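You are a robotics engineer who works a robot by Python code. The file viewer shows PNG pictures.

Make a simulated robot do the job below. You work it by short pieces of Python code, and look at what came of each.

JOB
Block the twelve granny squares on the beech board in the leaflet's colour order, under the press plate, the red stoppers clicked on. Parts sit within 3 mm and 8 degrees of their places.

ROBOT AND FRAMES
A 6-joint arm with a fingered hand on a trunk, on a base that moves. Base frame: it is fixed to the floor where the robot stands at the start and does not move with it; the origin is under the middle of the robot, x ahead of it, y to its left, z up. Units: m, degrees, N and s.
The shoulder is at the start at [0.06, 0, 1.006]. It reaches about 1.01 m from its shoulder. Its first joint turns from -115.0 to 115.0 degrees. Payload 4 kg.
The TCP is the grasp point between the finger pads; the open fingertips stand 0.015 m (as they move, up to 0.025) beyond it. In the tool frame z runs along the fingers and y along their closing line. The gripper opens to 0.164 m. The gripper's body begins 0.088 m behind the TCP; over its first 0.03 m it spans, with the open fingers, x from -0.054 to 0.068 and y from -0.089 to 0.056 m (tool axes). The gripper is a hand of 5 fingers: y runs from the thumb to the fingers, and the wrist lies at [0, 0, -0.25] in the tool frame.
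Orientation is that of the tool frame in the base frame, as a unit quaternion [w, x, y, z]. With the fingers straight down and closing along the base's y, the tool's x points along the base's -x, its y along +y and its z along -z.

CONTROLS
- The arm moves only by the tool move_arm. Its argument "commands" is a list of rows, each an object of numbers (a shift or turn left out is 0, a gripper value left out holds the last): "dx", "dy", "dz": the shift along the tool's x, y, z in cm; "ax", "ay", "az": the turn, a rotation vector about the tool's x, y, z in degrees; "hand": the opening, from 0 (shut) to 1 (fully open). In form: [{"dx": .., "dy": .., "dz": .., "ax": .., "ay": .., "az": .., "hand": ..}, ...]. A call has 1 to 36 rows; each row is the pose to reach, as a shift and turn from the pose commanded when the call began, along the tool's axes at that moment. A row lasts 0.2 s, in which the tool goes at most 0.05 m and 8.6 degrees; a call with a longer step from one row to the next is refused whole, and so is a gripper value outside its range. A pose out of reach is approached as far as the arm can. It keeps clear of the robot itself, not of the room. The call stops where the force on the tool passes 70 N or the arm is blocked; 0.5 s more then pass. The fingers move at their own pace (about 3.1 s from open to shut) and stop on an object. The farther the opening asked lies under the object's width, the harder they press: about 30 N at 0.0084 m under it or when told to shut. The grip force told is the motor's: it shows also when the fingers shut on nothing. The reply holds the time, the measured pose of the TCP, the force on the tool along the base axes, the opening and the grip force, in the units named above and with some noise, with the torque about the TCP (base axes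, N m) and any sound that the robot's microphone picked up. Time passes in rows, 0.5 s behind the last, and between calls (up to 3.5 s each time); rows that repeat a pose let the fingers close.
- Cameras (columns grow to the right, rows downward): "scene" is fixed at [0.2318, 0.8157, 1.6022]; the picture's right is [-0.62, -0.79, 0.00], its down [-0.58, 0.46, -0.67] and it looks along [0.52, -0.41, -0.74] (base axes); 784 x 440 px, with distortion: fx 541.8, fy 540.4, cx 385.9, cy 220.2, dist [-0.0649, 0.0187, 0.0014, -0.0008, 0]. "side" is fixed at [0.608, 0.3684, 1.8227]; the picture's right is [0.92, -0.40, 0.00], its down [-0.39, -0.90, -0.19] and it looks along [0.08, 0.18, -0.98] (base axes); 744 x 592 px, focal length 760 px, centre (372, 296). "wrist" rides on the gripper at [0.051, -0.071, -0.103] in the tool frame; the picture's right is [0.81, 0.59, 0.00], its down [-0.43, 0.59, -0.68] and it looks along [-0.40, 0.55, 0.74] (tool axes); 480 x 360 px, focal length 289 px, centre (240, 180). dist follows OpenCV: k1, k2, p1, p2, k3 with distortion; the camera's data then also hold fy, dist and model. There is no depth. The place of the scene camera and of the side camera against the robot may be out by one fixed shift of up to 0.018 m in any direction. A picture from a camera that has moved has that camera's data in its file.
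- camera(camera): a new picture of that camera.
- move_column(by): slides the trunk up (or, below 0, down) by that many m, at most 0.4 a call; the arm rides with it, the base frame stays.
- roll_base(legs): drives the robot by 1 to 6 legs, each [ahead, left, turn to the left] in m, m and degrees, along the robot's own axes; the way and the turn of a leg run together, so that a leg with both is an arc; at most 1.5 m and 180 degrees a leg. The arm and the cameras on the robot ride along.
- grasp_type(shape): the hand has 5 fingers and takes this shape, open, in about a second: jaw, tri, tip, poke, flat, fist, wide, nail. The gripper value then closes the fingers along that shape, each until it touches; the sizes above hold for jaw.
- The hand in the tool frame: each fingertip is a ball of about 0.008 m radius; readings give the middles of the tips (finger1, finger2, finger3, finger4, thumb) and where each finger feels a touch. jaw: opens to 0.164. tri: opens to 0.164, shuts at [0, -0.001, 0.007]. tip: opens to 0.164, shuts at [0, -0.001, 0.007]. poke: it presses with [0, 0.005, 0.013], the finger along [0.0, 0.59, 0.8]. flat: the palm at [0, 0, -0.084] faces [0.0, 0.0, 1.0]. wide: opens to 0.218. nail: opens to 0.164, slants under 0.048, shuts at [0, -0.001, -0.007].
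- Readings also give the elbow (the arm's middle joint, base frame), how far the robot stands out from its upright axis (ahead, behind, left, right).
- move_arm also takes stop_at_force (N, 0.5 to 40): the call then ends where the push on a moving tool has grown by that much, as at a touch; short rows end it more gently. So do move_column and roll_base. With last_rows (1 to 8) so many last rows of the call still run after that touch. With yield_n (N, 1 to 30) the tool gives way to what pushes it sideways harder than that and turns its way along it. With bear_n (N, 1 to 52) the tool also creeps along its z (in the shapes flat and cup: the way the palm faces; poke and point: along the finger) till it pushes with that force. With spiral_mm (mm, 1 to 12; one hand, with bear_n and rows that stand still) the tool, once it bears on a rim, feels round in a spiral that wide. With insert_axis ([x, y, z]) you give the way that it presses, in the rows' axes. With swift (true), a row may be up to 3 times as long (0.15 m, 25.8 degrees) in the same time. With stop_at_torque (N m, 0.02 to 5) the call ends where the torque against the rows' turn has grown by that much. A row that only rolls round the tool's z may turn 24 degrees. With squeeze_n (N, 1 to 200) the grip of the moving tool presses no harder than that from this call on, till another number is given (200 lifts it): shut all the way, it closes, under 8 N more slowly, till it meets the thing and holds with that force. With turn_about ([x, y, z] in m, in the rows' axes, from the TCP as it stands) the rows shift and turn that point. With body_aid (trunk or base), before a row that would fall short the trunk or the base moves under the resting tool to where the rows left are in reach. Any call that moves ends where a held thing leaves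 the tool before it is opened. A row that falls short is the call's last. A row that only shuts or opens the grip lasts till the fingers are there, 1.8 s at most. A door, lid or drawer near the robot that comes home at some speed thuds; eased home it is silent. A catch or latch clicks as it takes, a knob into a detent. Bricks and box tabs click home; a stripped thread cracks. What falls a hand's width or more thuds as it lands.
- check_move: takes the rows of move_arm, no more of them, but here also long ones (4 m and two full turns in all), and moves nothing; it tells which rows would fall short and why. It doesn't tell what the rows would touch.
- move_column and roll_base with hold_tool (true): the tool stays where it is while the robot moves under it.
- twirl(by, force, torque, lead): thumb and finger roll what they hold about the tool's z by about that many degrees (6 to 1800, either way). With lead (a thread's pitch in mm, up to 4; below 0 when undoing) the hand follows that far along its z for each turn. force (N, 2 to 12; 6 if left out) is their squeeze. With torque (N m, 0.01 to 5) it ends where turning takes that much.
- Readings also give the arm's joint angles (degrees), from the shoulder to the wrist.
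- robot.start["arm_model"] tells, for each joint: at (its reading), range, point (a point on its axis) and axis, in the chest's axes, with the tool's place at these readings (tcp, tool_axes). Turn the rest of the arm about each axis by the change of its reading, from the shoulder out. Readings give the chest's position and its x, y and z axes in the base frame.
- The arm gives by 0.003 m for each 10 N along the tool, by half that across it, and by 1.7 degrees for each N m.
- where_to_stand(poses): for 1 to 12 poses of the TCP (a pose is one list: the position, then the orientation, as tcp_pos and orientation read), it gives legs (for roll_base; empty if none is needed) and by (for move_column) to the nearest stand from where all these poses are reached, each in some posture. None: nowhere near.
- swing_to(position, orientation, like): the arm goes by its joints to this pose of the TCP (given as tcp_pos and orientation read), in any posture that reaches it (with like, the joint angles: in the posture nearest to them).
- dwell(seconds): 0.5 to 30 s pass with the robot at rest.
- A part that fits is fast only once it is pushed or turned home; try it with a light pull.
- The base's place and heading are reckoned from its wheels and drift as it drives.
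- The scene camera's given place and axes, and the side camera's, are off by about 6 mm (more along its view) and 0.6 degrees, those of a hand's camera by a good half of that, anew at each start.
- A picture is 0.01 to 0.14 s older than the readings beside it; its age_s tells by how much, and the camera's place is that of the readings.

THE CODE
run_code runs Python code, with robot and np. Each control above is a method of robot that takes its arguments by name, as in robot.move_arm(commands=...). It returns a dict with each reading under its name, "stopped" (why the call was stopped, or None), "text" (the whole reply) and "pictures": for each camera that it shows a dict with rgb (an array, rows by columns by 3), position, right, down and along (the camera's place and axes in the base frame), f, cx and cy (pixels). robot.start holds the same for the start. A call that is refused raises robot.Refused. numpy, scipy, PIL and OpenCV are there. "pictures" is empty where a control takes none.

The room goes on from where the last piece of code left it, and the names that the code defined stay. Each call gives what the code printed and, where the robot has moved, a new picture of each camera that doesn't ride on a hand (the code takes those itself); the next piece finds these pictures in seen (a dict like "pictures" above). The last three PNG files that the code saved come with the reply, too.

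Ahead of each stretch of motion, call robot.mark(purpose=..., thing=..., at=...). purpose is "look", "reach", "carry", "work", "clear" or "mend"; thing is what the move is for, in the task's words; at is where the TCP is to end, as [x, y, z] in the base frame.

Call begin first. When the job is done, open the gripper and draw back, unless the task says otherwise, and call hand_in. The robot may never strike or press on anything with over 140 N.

Request:
begin()

```text
The code runs in /workdir/runs/start0.
time: 0.0
tcp_pos: [0.4518, 0.2572, 1.0715]
orientation: [0.0, 0.0, 1.0, -0.001]
force: [0.2, -0.3, 0.1]
torque: [0.02, -0.01, -0.06]
width: 0.1641
finger_force: 0.1
shape: jaw
fingertips: [[0.0848, -0.0282, 0.0066], [0.053, 0.0734, 0.0074], [-0.0528, 0.0727, 0.0071], [-0.0853, -0.0285, 0.007], [-0.0001, -0.0895, 0.0066]]
joint angles: [-33.1, 3.7, 0.0, 96.4, 0.0, 79.9, -56.9]
elbow: [0.1145, 0.0344, 1.3556]
trunk travel left (down, up): [-0.534, 0.456]
robot x, y, heading: [0.0005, 0.0011, 0.1]
stands out: [0.548, 0.308, 0.342, 0.308]
chest position: [-0.0002, 0.0013, 1.006]
chest axes: [[1.0, 0.0, -0.0008], [0.0, 1.0, -0.0016], [0.0008, 0.0016, 1.0]]
at 0 s; pictures: scene, side
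```

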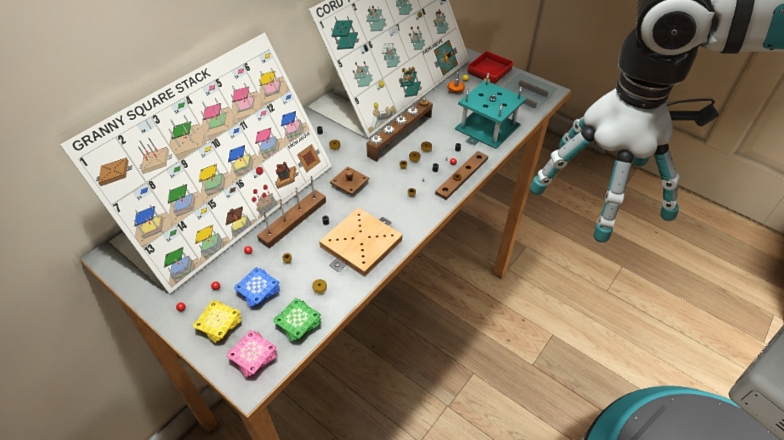

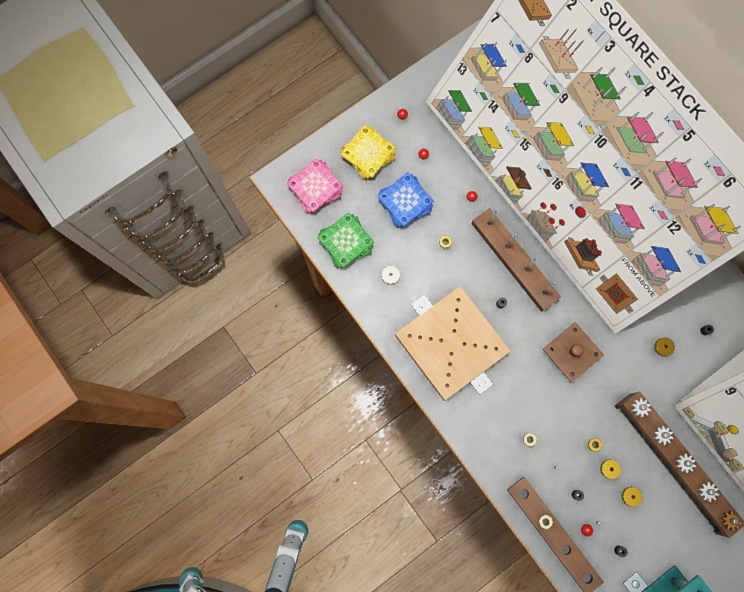

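```python
from PIL import Image
import json, os
S=robot.start
print({k:v for k,v in S.items() if k not in('pictures','text')})
for n,p in S['pictures'].items():
    print(n,{k:v for k,v in p.items() if k!='rgb'})
def crop(rgb,box,s,name):
    im=Image.fromarray(np.asarray(rgb).astype(np.uint8)).crop(box)
    im=im.resize((int(im.width*s),int(im.height*s)),Image.LANCZOS); im.save(name)
crop(S['pictures']['scene']['rgb'],(50,20,350,300),4,'a.png')
crop(S['pictures']['side']['rgb'],(420,0,744,340),4,'b.png')
crop(S['pictures']['side']['rgb'],(270,90,630,420),4,'c.png')
```

```text
{'stopped': None, 'time': 0.0, 'tcp_pos': [0.4518, 0.2572, 1.0715], 'orientation': [0.0, 0.0, 1.0, -0.001], 'force': [0.2, -0.3, 0.1], 'torque': [0.02, -0.01, -0.06], 'width': 0.1641, 'finger_force': 0.1, 'shape': 'jaw', 'fingertips': [[0.0848, -0.0282, 0.0066], [0.053, 0.0734, 0.0074], [-0.0528, 0.0727, 0.0071], [-0.0853, -0.0285, 0.007], [-0.0001, -0.0895, 0.0066]], 'joint angles': [-33.1, 3.7, 0.0, 96.4, 0.0, 79.9, -56.9], 'elbow': [0.1145, 0.0344, 1.3556], 'trunk travel left (down, up)': [-0.534, 0.456], 'robot x, y, heading': [0.0005, 0.0011, 0.1], 'stands out': [0.548, 0.308, 0.342, 0.308], 'chest position': [-0.0002, 0.0013, 1.006], 'chest axes': [[1.0, 0.0, -0.0008], [0.0, 1.0, -0.0016], [0.0008, 0.0016, 1.0]], 'arm_model': {'at': [-33.13, 3.72, 0.0, 96.36, 0.02, 79.9, -56.88], 'range': [[-112.0, 112.0], [-18.0, 155.0], [0.0, 0.0], [2.0, 147.0], [-164.0, 164.0], [-81.0, 81.0], [-172.0, 172.0]], 'point': [[0.0593, -0.0014, -0.0996], [0.0592, -0.0016, 0.0004], [0.0649, 0.002, 0.106], [0.1107, 0.0316, 0.35], [0.2231, 0.1049, 0.3659], [0.4497, 0.2529, 0.3181], [0.4498, 0.253, 0.2481]], 'axis': [[0.0008, 0.0016, -1.0], [-0.5465, 0.8375, 0.0009], [0.0, 0.0, 0.0], [-0.5465, 0.8375, 0.0009], [0.8247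, 0.5383, -0.1737], [-0.5464, 0.8375, 0.0013], [0.0008, 0.002, -1.0]], 'slides': [False, False, False, False, False, False, False], 'tcp': [0.4499, 0.2534, 0.0681], 'tool_axes': [[-1.0, 0.0, -0.0008], [0.0, 1.0, 0.002], [0.0008, 0.002, -1.0]]}}
scene {'position': array([0.2318, 0.8157, 1.6022]), 'right': array([-0.6194, -0.7851,  0.    ]), 'down': array([-0.5846,  0.4612, -0.6674]), 'along': array([ 0.524 , -0.4134, -0.7447]), 'f': 541.8, 'cx': 385.9, 'cy': 220.2, 'fy': 540.4, 'dist': array([-0.0649,  0.0187,  0.0014, -0.0008,  0.    ]), 'model': 'radial', 'age_s': 0.075}
wrist {'position': array([0.4002, 0.1861, 1.1759]), 'right': array([-8.093e-01,  5.874e-01, -1.000e-04]), 'down': array([0.4326, 0.596 , 0.6765]), 'along': array([ 0.3974,  0.5475, -0.7365]), 'f': 288.8, 'cx': 240.0, 'cy': 180.0, 'age_s': 0.094}
side {'position': array([0.608 , 0.3684, 1.8227]), 'right': array([ 0.9169, -0.399 ,  0.    ]), 'down': array([-0.3915, -0.8996, -0.1934]), 'along': array([ 0.0772,  0.1774, -0.9811]), 'f': 760.5, 'cx': 372.0, 'cy': 296.0, 'age_s': 0.09}
at 0 s; pictures: a.png, b.png, c.png
```

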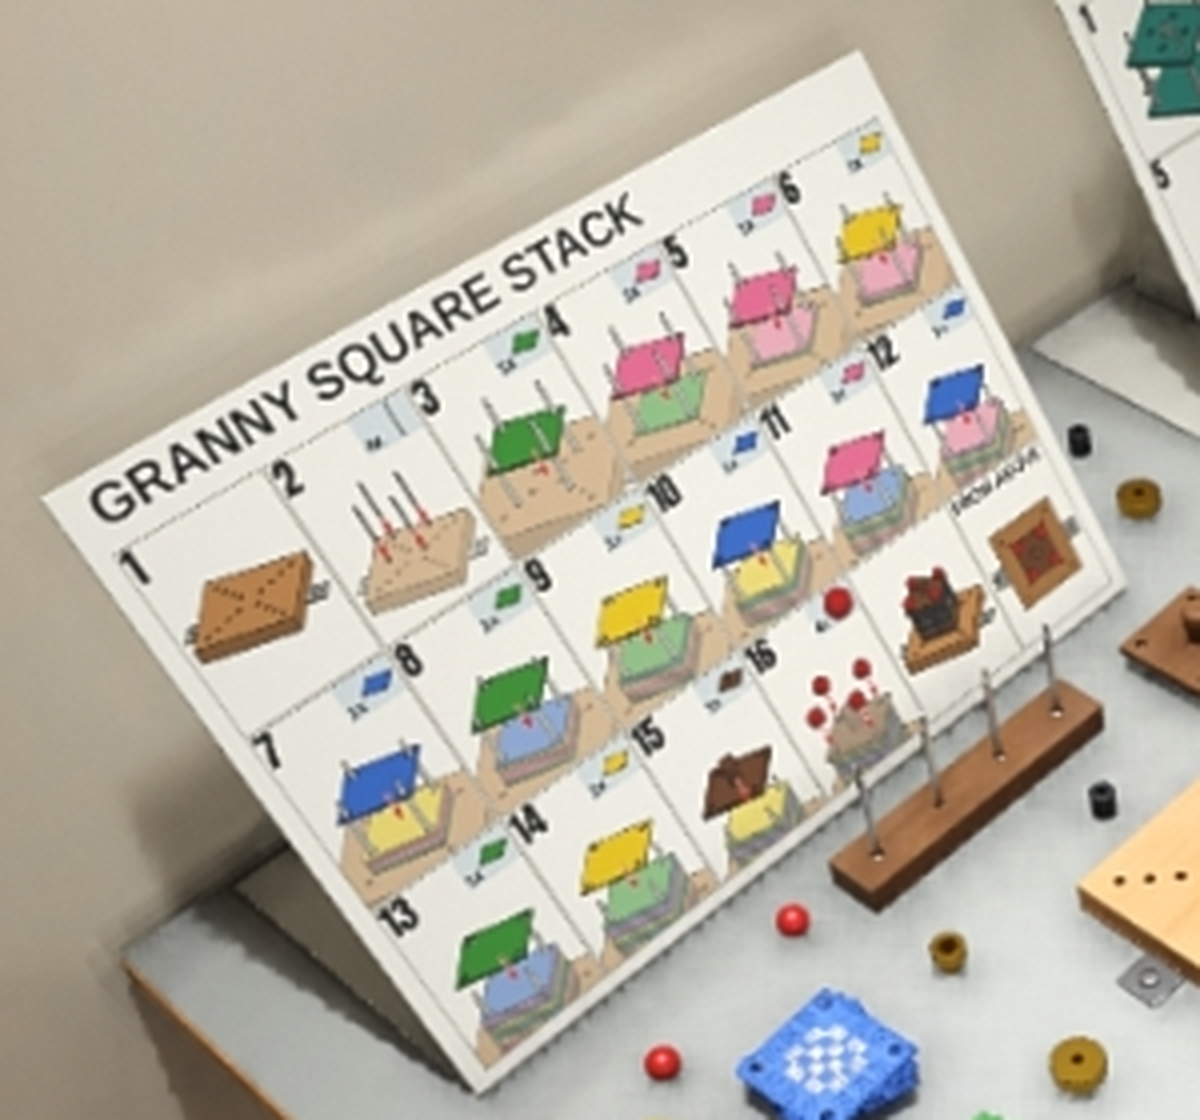

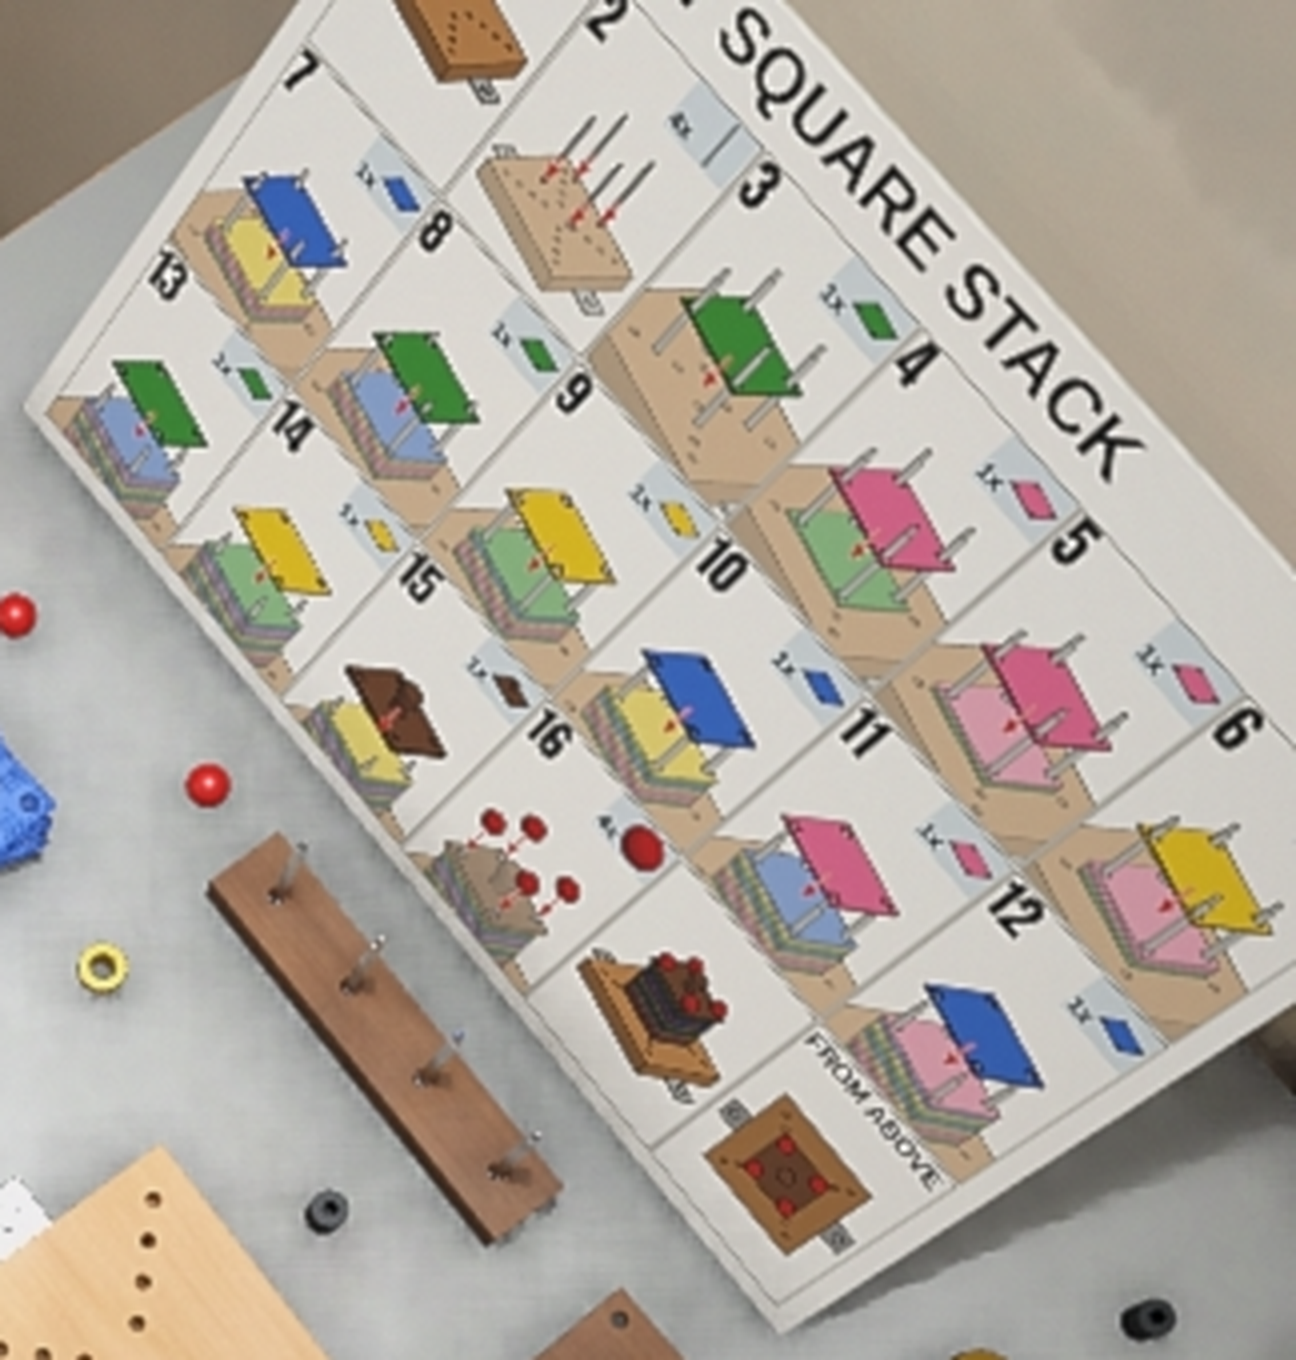

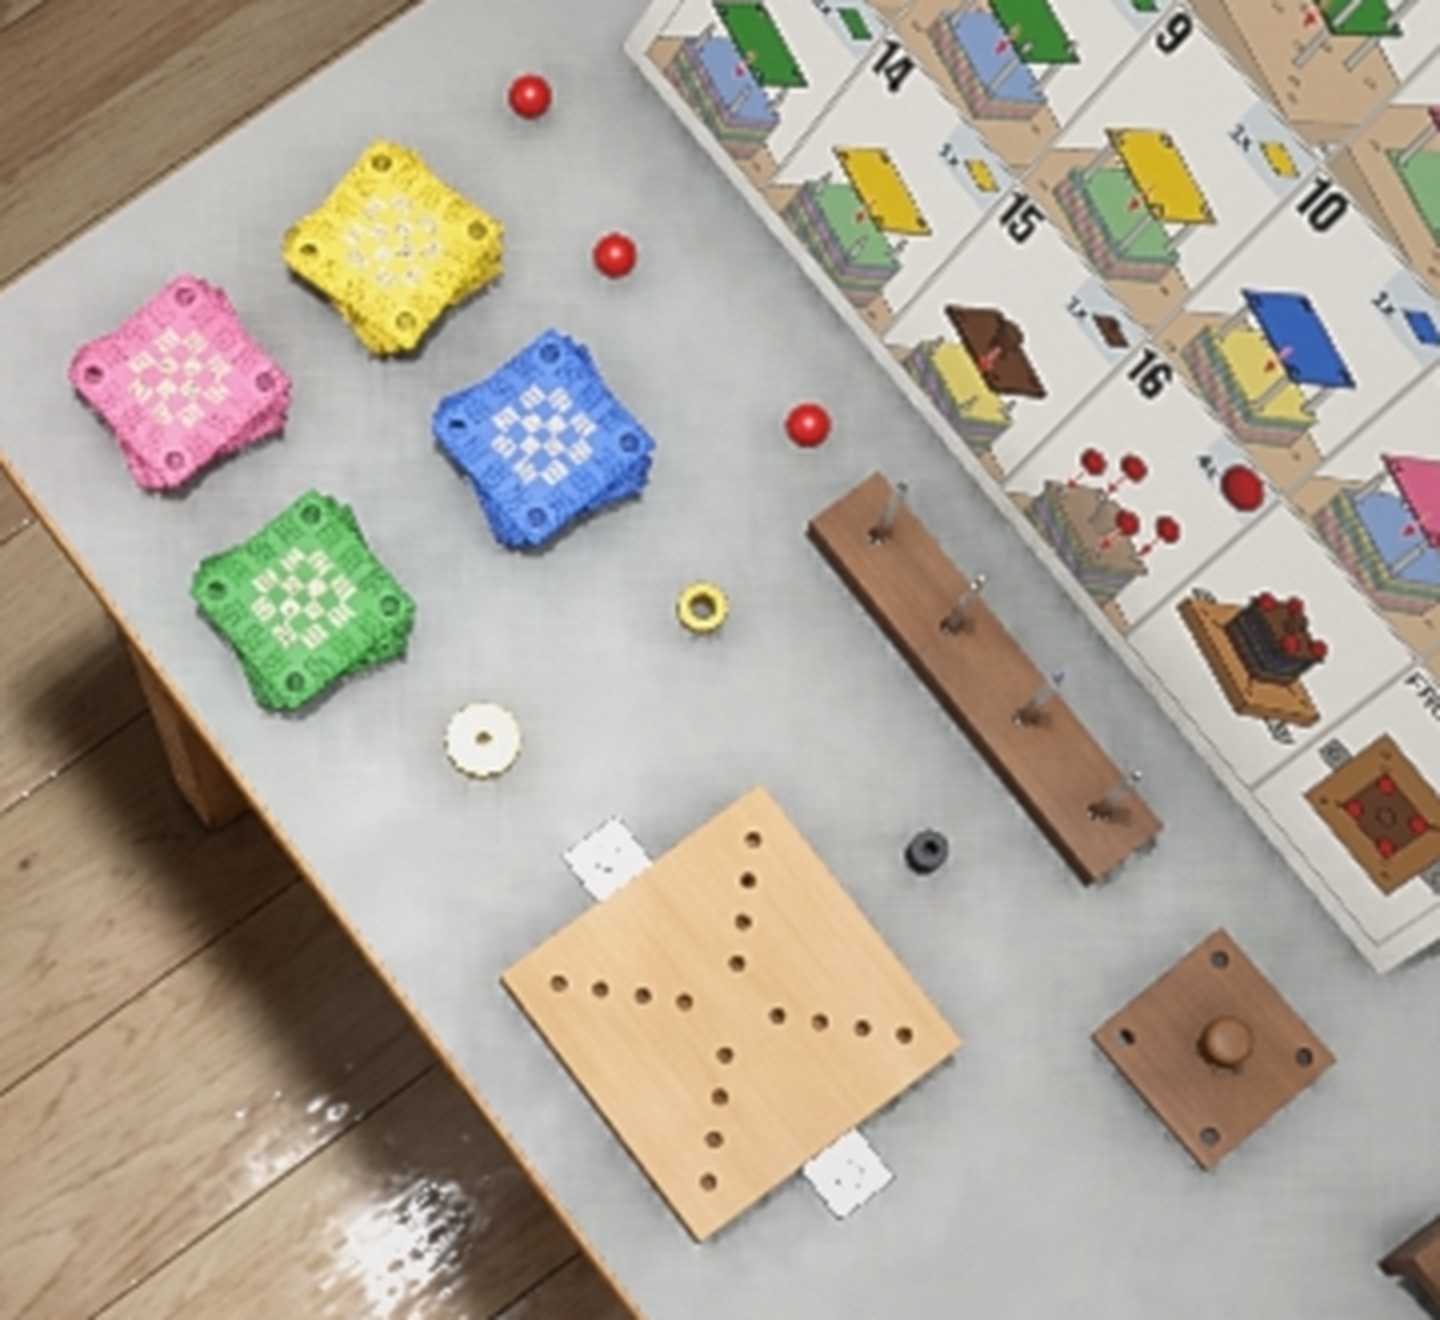

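```python
import cv2
def avgcam(name,n=8):
    ps=[robot.camera(camera=name)['pictures'][name] for i in range(n)]
    p=dict(ps[-1]); p['rgb']=np.mean([q['rgb'].astype(float) for q in ps],0)
    for k in ('position','right','down','along'): p[k]=np.mean([q[k] for q in ps],0)
    return p
sc0=avgcam('scene'); sd0=avgcam('side'); w0=avgcam('wrist')
r=robot.camera(camera='wrist'); print(r['text'])
def crop(rgb,box,s,name,interp=Image.BICUBIC):
    im=Image.fromarray(np.clip(np.asarray(rgb),0,255).astype(np.uint8)).crop(box)
    im=im.resize((int(im.width*s),int(im.height*s)),interp); im.save(name)
crop(w0['rgb'],(0,0,480,360),3,'a.png')
crop(sc0['rgb'],(160,150,420,400),5,'b.png')
crop(sc0['rgb'],(300,30,580,230),5,'c.png')
```

```text
taken
at 0 s; pictures: a.png, b.png, c.png
```

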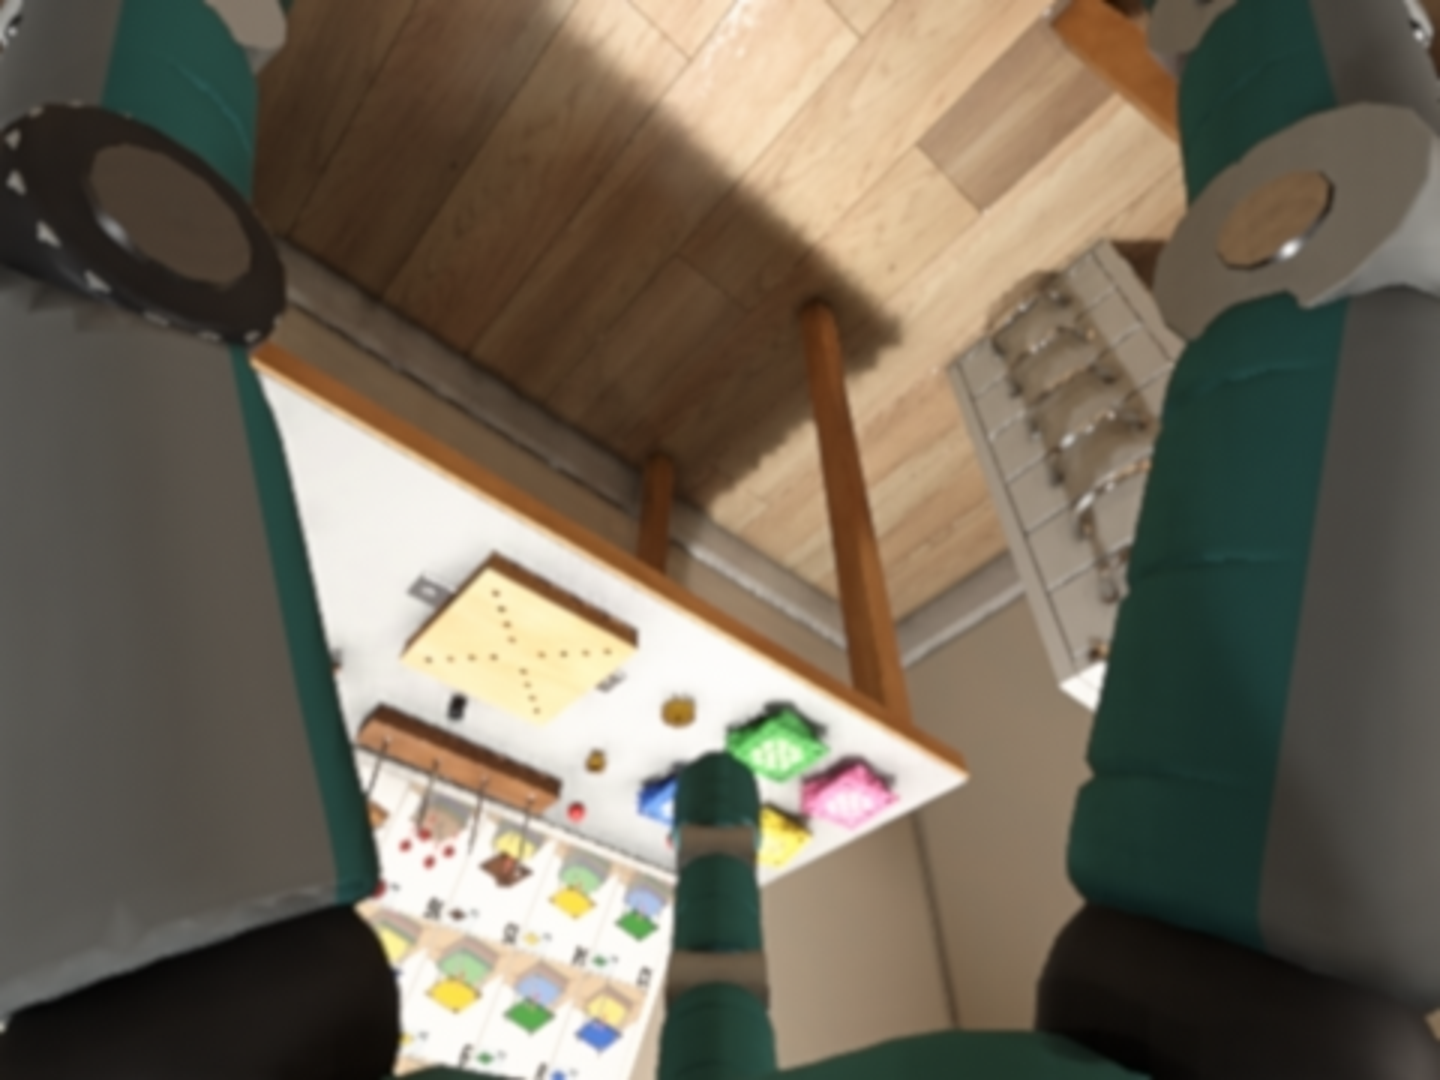

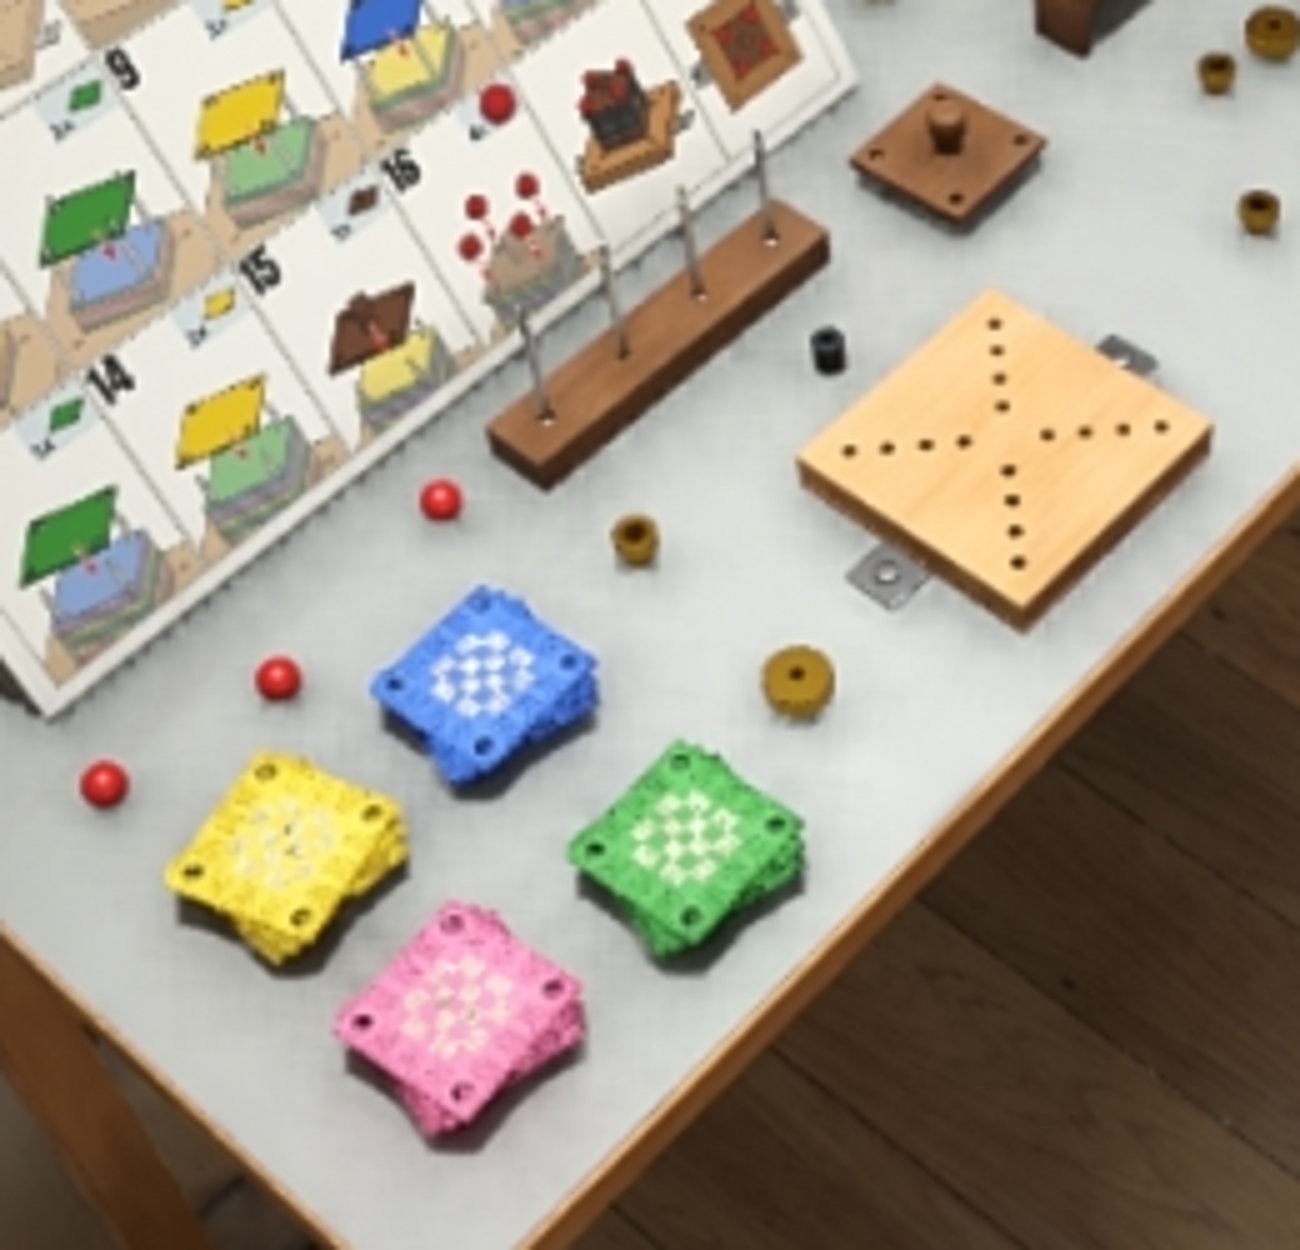

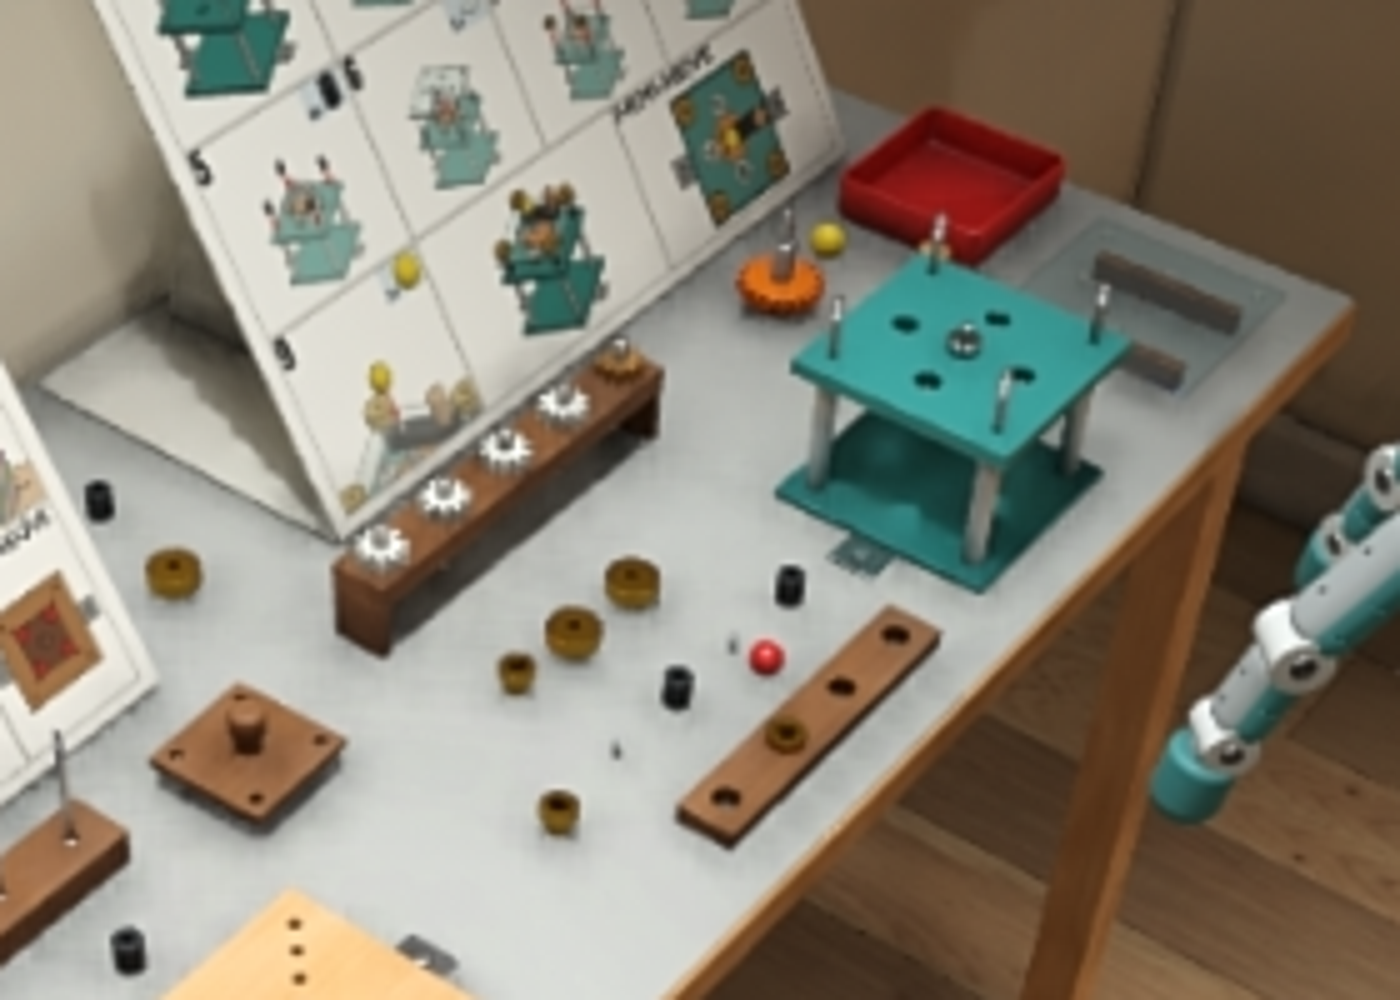

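```python
from scipy.optimize import least_squares
from scipy.spatial.transform import Rotation as Rot
def camR(p):
    M=np.array([p['right'],p['down'],p['along']]).T
    u,s,vt=np.linalg.svd(M); return u@vt
def proj(p,X):
    X=np.atleast_2d(X); c=(X-p['position'])@camR(p)
    x=c[:,0]/c[:,2]; y=c[:,1]/c[:,2]
    if 'dist' in p:
        k1,k2,p1,p2,k3=p['dist']; r2=x*x+y*y; g=1+k1*r2+k2*r2*r2+k3*r2**3
        x,y=x*g+2*p1*x*y+p2*(r2+2*x*x), y*g+p1*(r2+2*y*y)+2*p2*x*y
    return np.c_[p['f']*x+p['cx'],p.get('fy',p['f'])*y+p['cy']]
def ray(p,uv):
    x=(uv[0]-p['cx'])/p['f']; y=(uv[1]-p['cy'])/p.get('fy',p['f'])
    if 'dist' in p:
        k1,k2,p1,p2,k3=p['dist']; x0,y0=x,y
        for i in range(20):
            r2=x*x+y*y; g=1+k1*r2+k2*r2*r2+k3*r2**3
            x,y=(x0-2*p1*x*y-p2*(r2+2*x*x))/g,(y0-p1*(r2+2*y*y)-2*p2*x*y)/g
    d=camR(p)@np.array([x,y,1.]); return d/np.linalg.norm(d)
def onz(p,uv,z):
    d=ray(p,uv); return p['position']+d*(z-p['position'][2])/d[2]
def tri(obs):
    A=np.zeros((3,3)); b=np.zeros(3)
    for p,uv in obs:
        d=ray(p,uv); M=np.eye(3)-np.outer(d,d); A+=M; b+=M@p['position']
    X=np.linalg.solve(A,b)
    return X,[np.round(proj(p,X)[0]-uv,1) for p,uv in obs]
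# pixel coords: continuous, pixel centre = i+0.5
def darkc(p,uv,r=3.0,sign=1,it=4,ch=None):
    g=p['rgb'].astype(float); g=g.mean(2) if ch is None else g@np.array(ch)
    u,v=uv
    for k in range(it):
        x0,x1,y0,y1=int(u-r-2),int(u+r+3),int(v-r-2),int(v+r+3)
        Y,X=np.mgrid[y0:y1,x0:x1]+0.5; s=g[y0:y1,x0:x1]*sign
        d=np.hypot(X-u,Y-v); bg=np.median(s[(d>r)&(d<r+1.5)])
        w=np.clip(bg-s,0,None); w=np.clip(w-0.15*w[d<r].max(),0,None)*np.clip(r+0.5-d,0,1)
        u,v=(w*X).sum()/w.sum(),(w*Y).sum()/w.sum()
    return np.array([u,v])
SD=lambda x,y:np.array([270+x/4,90+y/4]); SC=lambda x,y:np.array([160+x/5,150+y/5]); SC2=lambda x,y:np.array([300+x/5,30+y/5]); W=lambda x,y:np.array([x/3,y/3])
# arms: A toward +y/+x(side up), B side right, C side down, D side left ; inner->outer
sdh={'A':[(737,963),(743,921),(748,880),(753,839)],'B':[(777,1015),(820,1022),(862,1028),(904,1035)],'C':[(725,1055),(720,1097),(714,1139),(709,1182)],'D':[(684,1001),(642,995),(600,989),(559,983)]}
sch={'A':[(964,441),(926,445),(887,448),(849,451)],'B':[(1002,406),(999,378),(997,350),(994,323)],'C':[(1047,435),(1085,432),(1123,429),(1161,426)],'D':[(1008,470),(1012,500),(1015,531),(1018,562)]}
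wh={'A':[(524,671),(528,684),(533,697),(537,710)],'B':[(493,656),(472,657),(450,659),(428,660)],'C':[(511,639),(506,624),(501,609),(495,593)],'D':[(542,654),(564,653),(586,653),(608,652)]}
OB={}
for a in 'ABCD':
    for i in range(4):
        u1=darkc(sd0,SD(*sdh[a][i])); u2=darkc(sc0,SC(*sch[a][i]),2.5); u3=darkc(w0,W(*wh[a][i]),2.2)
        OB[a+str(i)]=dict(sd=u1,sc=u2,w=u3)
        print(a,i,*[np.round(x,4) if j==0 else x for j,x in enumerate(tri([(sd0,u1),(sc0,u2),(w0,u3)]))], np.round(tri([(sd0,u1),(sc0,u2)])[0],4))
```

```text
A 0 [0.7679 0.4647 0.8275] [array([-0.6, -2.1]), array([2.5, 4.3]), array([-4.1,  2.7])] [0.769  0.464  0.8371]
A 1 [0.7757 0.4765 0.8272] [array([-0.5, -2.1]), array([2.5, 4.3]), array([-3.9,  2.6])] [0.7766 0.4757 0.8368]
A 2 [0.7831 0.4886 0.8271] [array([-0.4, -2.2]), array([2.6, 4.3]), array([-3.9,  2.6])] [0.7839 0.4878 0.8367]
A 3 [0.7906 0.5005 0.8271] [array([-0.4, -2.1]), array([2.5, 4.4]), array([-3.8,  2.6])] [0.7913 0.4996 0.837 ]
B 0 [0.7729 0.4434 0.8277] [array([-0.5, -2.1]), array([2.4, 4.3]), array([-4.3,  2.7])] [0.7738 0.4429 0.8377]
B 1 [0.7851 0.4361 0.827 ] [array([-0.5, -2.1]), array([2.4, 4.4]), array([-4.3,  2.8])] [0.7857 0.4356 0.8373]
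B 2 [0.7969 0.4287 0.8274] [array([-0.5, -2.1]), array([2.3, 4.4]), array([-4.5,  2.8])] [0.7974 0.4282 0.8379]
B 3 [0.8087 0.4211 0.8274] [array([-0.4, -2.2]), array([2.3, 4.2]), array([-4.3,  2.7])] [0.809  0.4207 0.8377]
C 0 [0.7516 0.4385 0.8274] [array([-0.5, -2. ]), array([2.5, 4.2]), array([-4.3,  2.7])] [0.7528 0.438  0.837 ]
C 1 [0.7441 0.4267 0.8274] [array([-0.6, -2. ]), array([2.4, 4.2]), array([-4.4,  2.7])] [0.7454 0.4262 0.8369]
C 2 [0.7365 0.4147 0.8276] [array([-0.7, -2. ]), array([2.4, 4.1]), array([-4.5,  2.7])] [0.7379 0.4143 0.8367]
C 3 [0.7289 0.4028 0.8278] [array([-0.7, -1.9]), array([2.3, 4. ]), array([-4.5,  2.7])] [0.7305 0.4025 0.8367]
D 0 [0.7468 0.4599 0.8274] [array([-0.4, -2. ]), array([2.6, 4.3]), array([-4.1,  2.7])] [0.7479 0.4594 0.837 ]
D 1 [0.7348 0.4671 0.8275] [array([-0.6, -1.9]), array([2.6, 4.2]), array([-4.1,  2.7])] [0.7363 0.4665 0.8366]
D 2 [0.7227 0.4746 0.8275] [array([-0.6, -1.8]), array([2.6, 4.2]), array([-4. ,  2.7])] [0.7243 0.474  0.8364]
D 3 [0.711  0.4819 0.8271] [array([-0.6, -1.8]), array([2.7, 4.2]), array([-3.9,  2.6])] [0.7128 0.4813 0.8357]
at 0 s; pictures: none, as the robot has not moved
```

```python
pts={
'ball1':dict(sd=SD(529,96),sc=SC(104,784)),'ball2':dict(sd=SD(615,256),sc=SC(278,679)),'ball3':dict(sd=SD(808,425),sc=SC(440,500),w=W(576,811)),
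'ball4':dict(sd=np.array([587.3,530.3]),sc=SC2(765,657)),
'plA':dict(sd=SD(1219,959),sc=SC(877,154)),'plB':dict(sd=SD(1304,1056),sc=SC(942,97)),'plC':dict(sd=SD(1210,1135),sc=SC(1021,140)),'plD':dict(sd=SD(1126,1036),sc=SC(956,198)),
'knob':dict(sd=SD(1228,1040),sc=SC(946,118)),
'h1':dict(sd=SD(877,535),sc=SC(546,416)),'h2':dict(sd=SD(952,626),sc=SC(624,352)),'h3':dict(sd=SD(1025,717),sc=SC(699,293)),'h4':dict(sd=SD(1099,811),sc=SC(771,237)),
't1':dict(sd=SD(903,486),sc=SC(522,308)),'t2':dict(sd=SD(980,580),sc=SC(604,245)),'t3':dict(sd=SD(1058,676),sc=SC(681,187)),'t4':dict(sd=SD(1136,775),sc=SC(757,131)),
'gA':dict(sd=SD(311,514),sc=SC(595,849)),'gB':dict(sd=SD(390,606),sc=SC(680,762)),'gC':dict(sd=SD(295,681),sc=SC(776,824)),'gD':dict(sd=SD(217,588),sc=SC(690,916)),
'pA':dict(sd=SD(185,296),sc=SC(362,1021)),'pB':dict(sd=SD(265,382),sc=SC(452,923)),'pC':dict(sd=SD(175,460),sc=SC(554,987)),'pD':dict(sd=SD(93,373),sc=SC(461,1091)),
'yA':dict(sd=SD(381,162),sc=SC(192,872)),'yB':dict(sd=SD(477,231),sc=SC(266,772)),'yC':dict(sd=SD(405,320),sc=SC(371,813)),'yD':dict(sd=SD(308,249),sc=SC(301,917)),
'bA':dict(sd=SD(549,353),sc=SC(394,683)),'bB':dict(sd=SD(630,442),sc=SC(480,603)),'bC':dict(sd=SD(537,517),sc=SC(569,662)),'bD':dict(sd=SD(456,424),sc=SC(484,746)),
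'tabcorner':dict(sd=np.array([251.,176.5]),sc=np.array([248.5,417.]),w=W(966,776)),
'leafL':dict(sd=SD(624,45),sc=SC(48,718)),'leafR':dict(sd=SD(1382,972),sc=SC(858,85)),
'gearw':dict(sd=SD(483,738),sc=SC(796,674)),
'peg1':dict(sd=np.array([556.,467.5]),sc=SC2(615,746)),'peg2':dict(sd=np.array([598.,523.]),sc=SC2(732,641)),
'tab1':dict(sd=SD(608,860),sc=SC(887,574),w=W(611,682)),'tab2':dict(sd=SD(848,1173),sc=SC(1124,358),w=W(429,590)),
}
OB.update(pts)
def pert(p,v):
    q=dict(p); R=Rot.from_rotvec(v[3:6]).as_matrix()@camR(p)
    q['position']=p['position']+v[:3]; q['right'],q['down'],q['along']=R.T; return q
base=dict(sd=sd0,sc=sc0,w=w0); keys=list(OB)
X0=np.array([tri([(base[c],u) for c,u in OB[k].items()])[0] for k in keys])
def res(v):
    cams=dict(sd=pert(sd0,np.r_[v[0:3]+v[18:21],v[3:6]]),sc=pert(sc0,np.r_[v[6:9]+v[18:21],v[9:12]]),w=pert(w0,v[12:18]))
    X=v[21:].reshape(-1,3); r=[]
    for k,x in zip(keys,X):
        s=0.15 if k[0] in 'ABCD' else 0.5
        for c,u in OB[k].items(): r+=list((proj(cams[c],x)[0]-u)/s)
    d=np.radians
    r+=list(v[0:3]/0.005)+list(v[3:6]/d(.45))+list(v[6:9]/0.005)+list(v[9:12]/d(.45))+list(v[12:15]/0.002)+list(v[15:18]/d(.25))+list(v[18:21]/0.008)
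    zs=X[:16,2]; r+=list((zs-zs.mean())/0.0001)
    return np.array(r)
s=least_squares(res,np.r_[np.zeros(21),X0.ravel()],x_scale=0.01)
print(np.round(s.x[:21],4),s.cost)
P0=dict(zip(keys,s.x[21:].reshape(-1,3)))
for k in keys: print(k,np.round(P0[k],4))
v=s.x; sdA=pert(sd0,np.r_[v[0:3]+v[18:21],v[3:6]]); scA=pert(sc0,np.r_[v[6:9]+v[18:21],v[9:12]])
zt=P0['tabcorner'][2]
for n,uv in dict(edge2=(557,590),edge3=(400,368)).items(): print(n,onz(sdA,uv,zt))
print('far corner',onz(scA,(570,90),zt),onz(scA,(82,259),zt))
for n,uv in dict(cab_floor1=(250,234),cab_floor2=(157,297),leg=(183,415),tleg=(322,294)).items(): print(n,onz(sdA,uv,0))
print('leg',onz(scA,(501,274),0))
```

```text
[-0.0005  0.0003  0.0033  0.0044  0.0016 -0.0007 -0.0008  0.0005 -0.0062
 -0.0011  0.0064 -0.0005  0.0002 -0.0001  0.0005  0.0012  0.0006 -0.0001
 -0.0032  0.0022 -0.0075] 26.83682039973308
A0 [0.7626 0.4689 0.8214]
A1 [0.7702 0.4807 0.8214]
A2 [0.7775 0.4928 0.8214]
A3 [0.785  0.5047 0.8214]
B0 [0.7675 0.4477 0.8214]
B1 [0.7794 0.4402 0.8214]
B2 [0.7913 0.4328 0.8214]
B3 [0.8031 0.4252 0.8214]
C0 [0.7462 0.4427 0.8214]
C1 [0.7388 0.431  0.8214]
C2 [0.7312 0.419  0.8214]
C3 [0.7237 0.4072 0.8214]
D0 [0.7414 0.4642 0.8214]
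D1 [0.7295 0.4715 0.8214]
D2 [0.7175 0.4791 0.8214]
D3 [0.7057 0.4864 0.8214]
ball1 [0.8268 0.7819 0.8114]
ball2 [0.8302 0.7152 0.8106]
ball3 [0.8662 0.6316 0.8101]
ball4 [0.8119 0.1694 0.8098]
plA [0.9098 0.4064 0.8191]
plB [0.9208 0.3662 0.8196]
plC [0.881  0.3552 0.8184]
plD [0.8703 0.3956 0.8183]
knob [0.8958 0.3809 0.8347]
h1 [0.8679 0.5838 0.8219]
h2 [0.8773 0.5445 0.8222]
h3 [0.8859 0.506  0.8223]
h4 [0.8948 0.4672 0.8214]
t1 [0.8671 0.5828 0.8811]
t2 [0.8757 0.5444 0.8818]
t3 [0.885  0.5061 0.8807]
t4 [0.8936 0.4674 0.8801]
gA [0.6937 0.6664 0.8264]
gB [0.7056 0.6264 0.8254]
gC [0.6658 0.6149 0.8262]
gD [0.6543 0.6553 0.8259]
pA [0.6847 0.7556 0.8267]
pB [0.698  0.7163 0.8263]
pC [0.6587 0.7025 0.8264]
pD [0.6452 0.7428 0.8264]
yA [0.7664 0.774  0.8262]
yB [0.7868 0.7375 0.8257]
yC [0.7508 0.7175 0.8262]
yD [0.73   0.7541 0.8267]
bA [0.7913 0.6866 0.827 ]
bB [0.8037 0.6466 0.8261]
bC [0.7637 0.6349 0.8254]
bD [0.7514 0.6756 0.8265]
tabcorner [0.5947 0.7845 0.8005]
leafL [0.8658 0.7864 0.8098]
leafR [0.9624 0.381  0.8045]
gearw [0.7168 0.5736 0.8171]
peg1 [0.8102 0.2553 0.8092]
peg2 [0.829  0.1717 0.808 ]
tab1 [0.7385 0.5208 0.808 ]
tab2 [0.7686 0.3909 0.8072]
edge2 [0.74588841 0.11778608 0.8004721 ]
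edge3 [0.67801697 0.45434263 0.8004721 ]
far corner [ 0.834518   -0.25734915  0.8004721 ] [1.04693953 0.88485804 0.8004721 ]
cab_floor1 [0.53012118 0.97277152 0.        ]
cab_floor2 [0.26294149 0.91555513 0.        ]
leg [2.20122619e-01 6.23548564e-01 2.22044605e-16]
tleg [0.63494452 0.76124469 0.        ]
leg [ 8.68893564e-01 -2.28512705e-01  2.22044605e-16]
at 0 s; pictures: none, as the robot has not moved
```

```python
crop(sd0['rgb'],(0,250,400,592),3,'a.png')
crop(sc0['rgb'],(484,0,784,440),3,'b.png')
for uv in [(170,428),(186,418),(180,402),(160,400)]: print('leg',np.round(onz(sdA,uv,0),3))
for z in (0.72,0.76,0.8): print('wood corner',np.round(onz(sdA,(77,378),z),3))
for z in (0.15,0.25,0.3):
    print(z,[round(float(np.hypot(*onz(scA,uv,z)[:2])),3) for uv in [(586,438),(600,413),(630,393),(670,386),(710,390)]])
# leaflet plane
L1=tri([(sdA,(420+770/4,187/4+0*0)),(scA,(50+428/4,20+398/4))]); print(L1)
L2=tri([(sdA,(420+1240/4,728/4)),(scA,(50+791/4,20+188/4))]); print(L2)
C=np.mean([P0[k] for k in keys[:16]],0); print(C)
th=np.radians(12.6); U=np.array([np.cos(th),np.sin(th),0]); V=np.array([-np.sin(th),np.cos(th),0])
for X in (L1[0],L2[0],P0['leafL'],P0['leafR'],P0['t1'],P0['t4'],P0['ball1'],P0['ball2'],P0['ball3'],P0['ball4'],P0['knob']): print(np.round([(X-C)@U,(X-C)@V,X[2]],3))
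```

```text
leg [0.181 0.607 0.   ]
leg [0.224 0.614 0.   ]
leg [0.224 0.655 0.   ]
leg [0.182 0.678 0.   ]
wood corner [0.251 0.634 0.72 ]
wood corner [0.263 0.625 0.76 ]
wood corner [0.276 0.615 0.8  ]
0.15 [0.302, 0.31, 0.314, 0.322, 0.34]
0.25 [0.316, 0.309, 0.292, 0.276, 0.275]
0.3 [0.326, 0.313, 0.286, 0.258, 0.245]
(array([1.02824578, 0.67075603, 1.03117502]), [array([-0.1,  0.5]), array([-0.3, -0.1])])
(array([1.07062787, 0.4762505 , 1.03314439]), [array([-0.2,  0.5]), array([-0.3, -0.1])])
[0.75441284 0.45588369 0.82138569]
[0.314 0.15  1.031]
[ 0.313 -0.049  1.033]
[0.181 0.298 0.81 ]
[ 0.187 -0.118  0.804]
[0.138 0.099 0.881]
[ 0.138 -0.019  0.88 ]
[0.142 0.302 0.811]
[0.131 0.237 0.811]
[0.147 0.147 0.81 ]
[-0.006 -0.292  0.81 ]
[ 0.122 -0.104  0.835]
at 0 s; pictures: a.png, b.png
```

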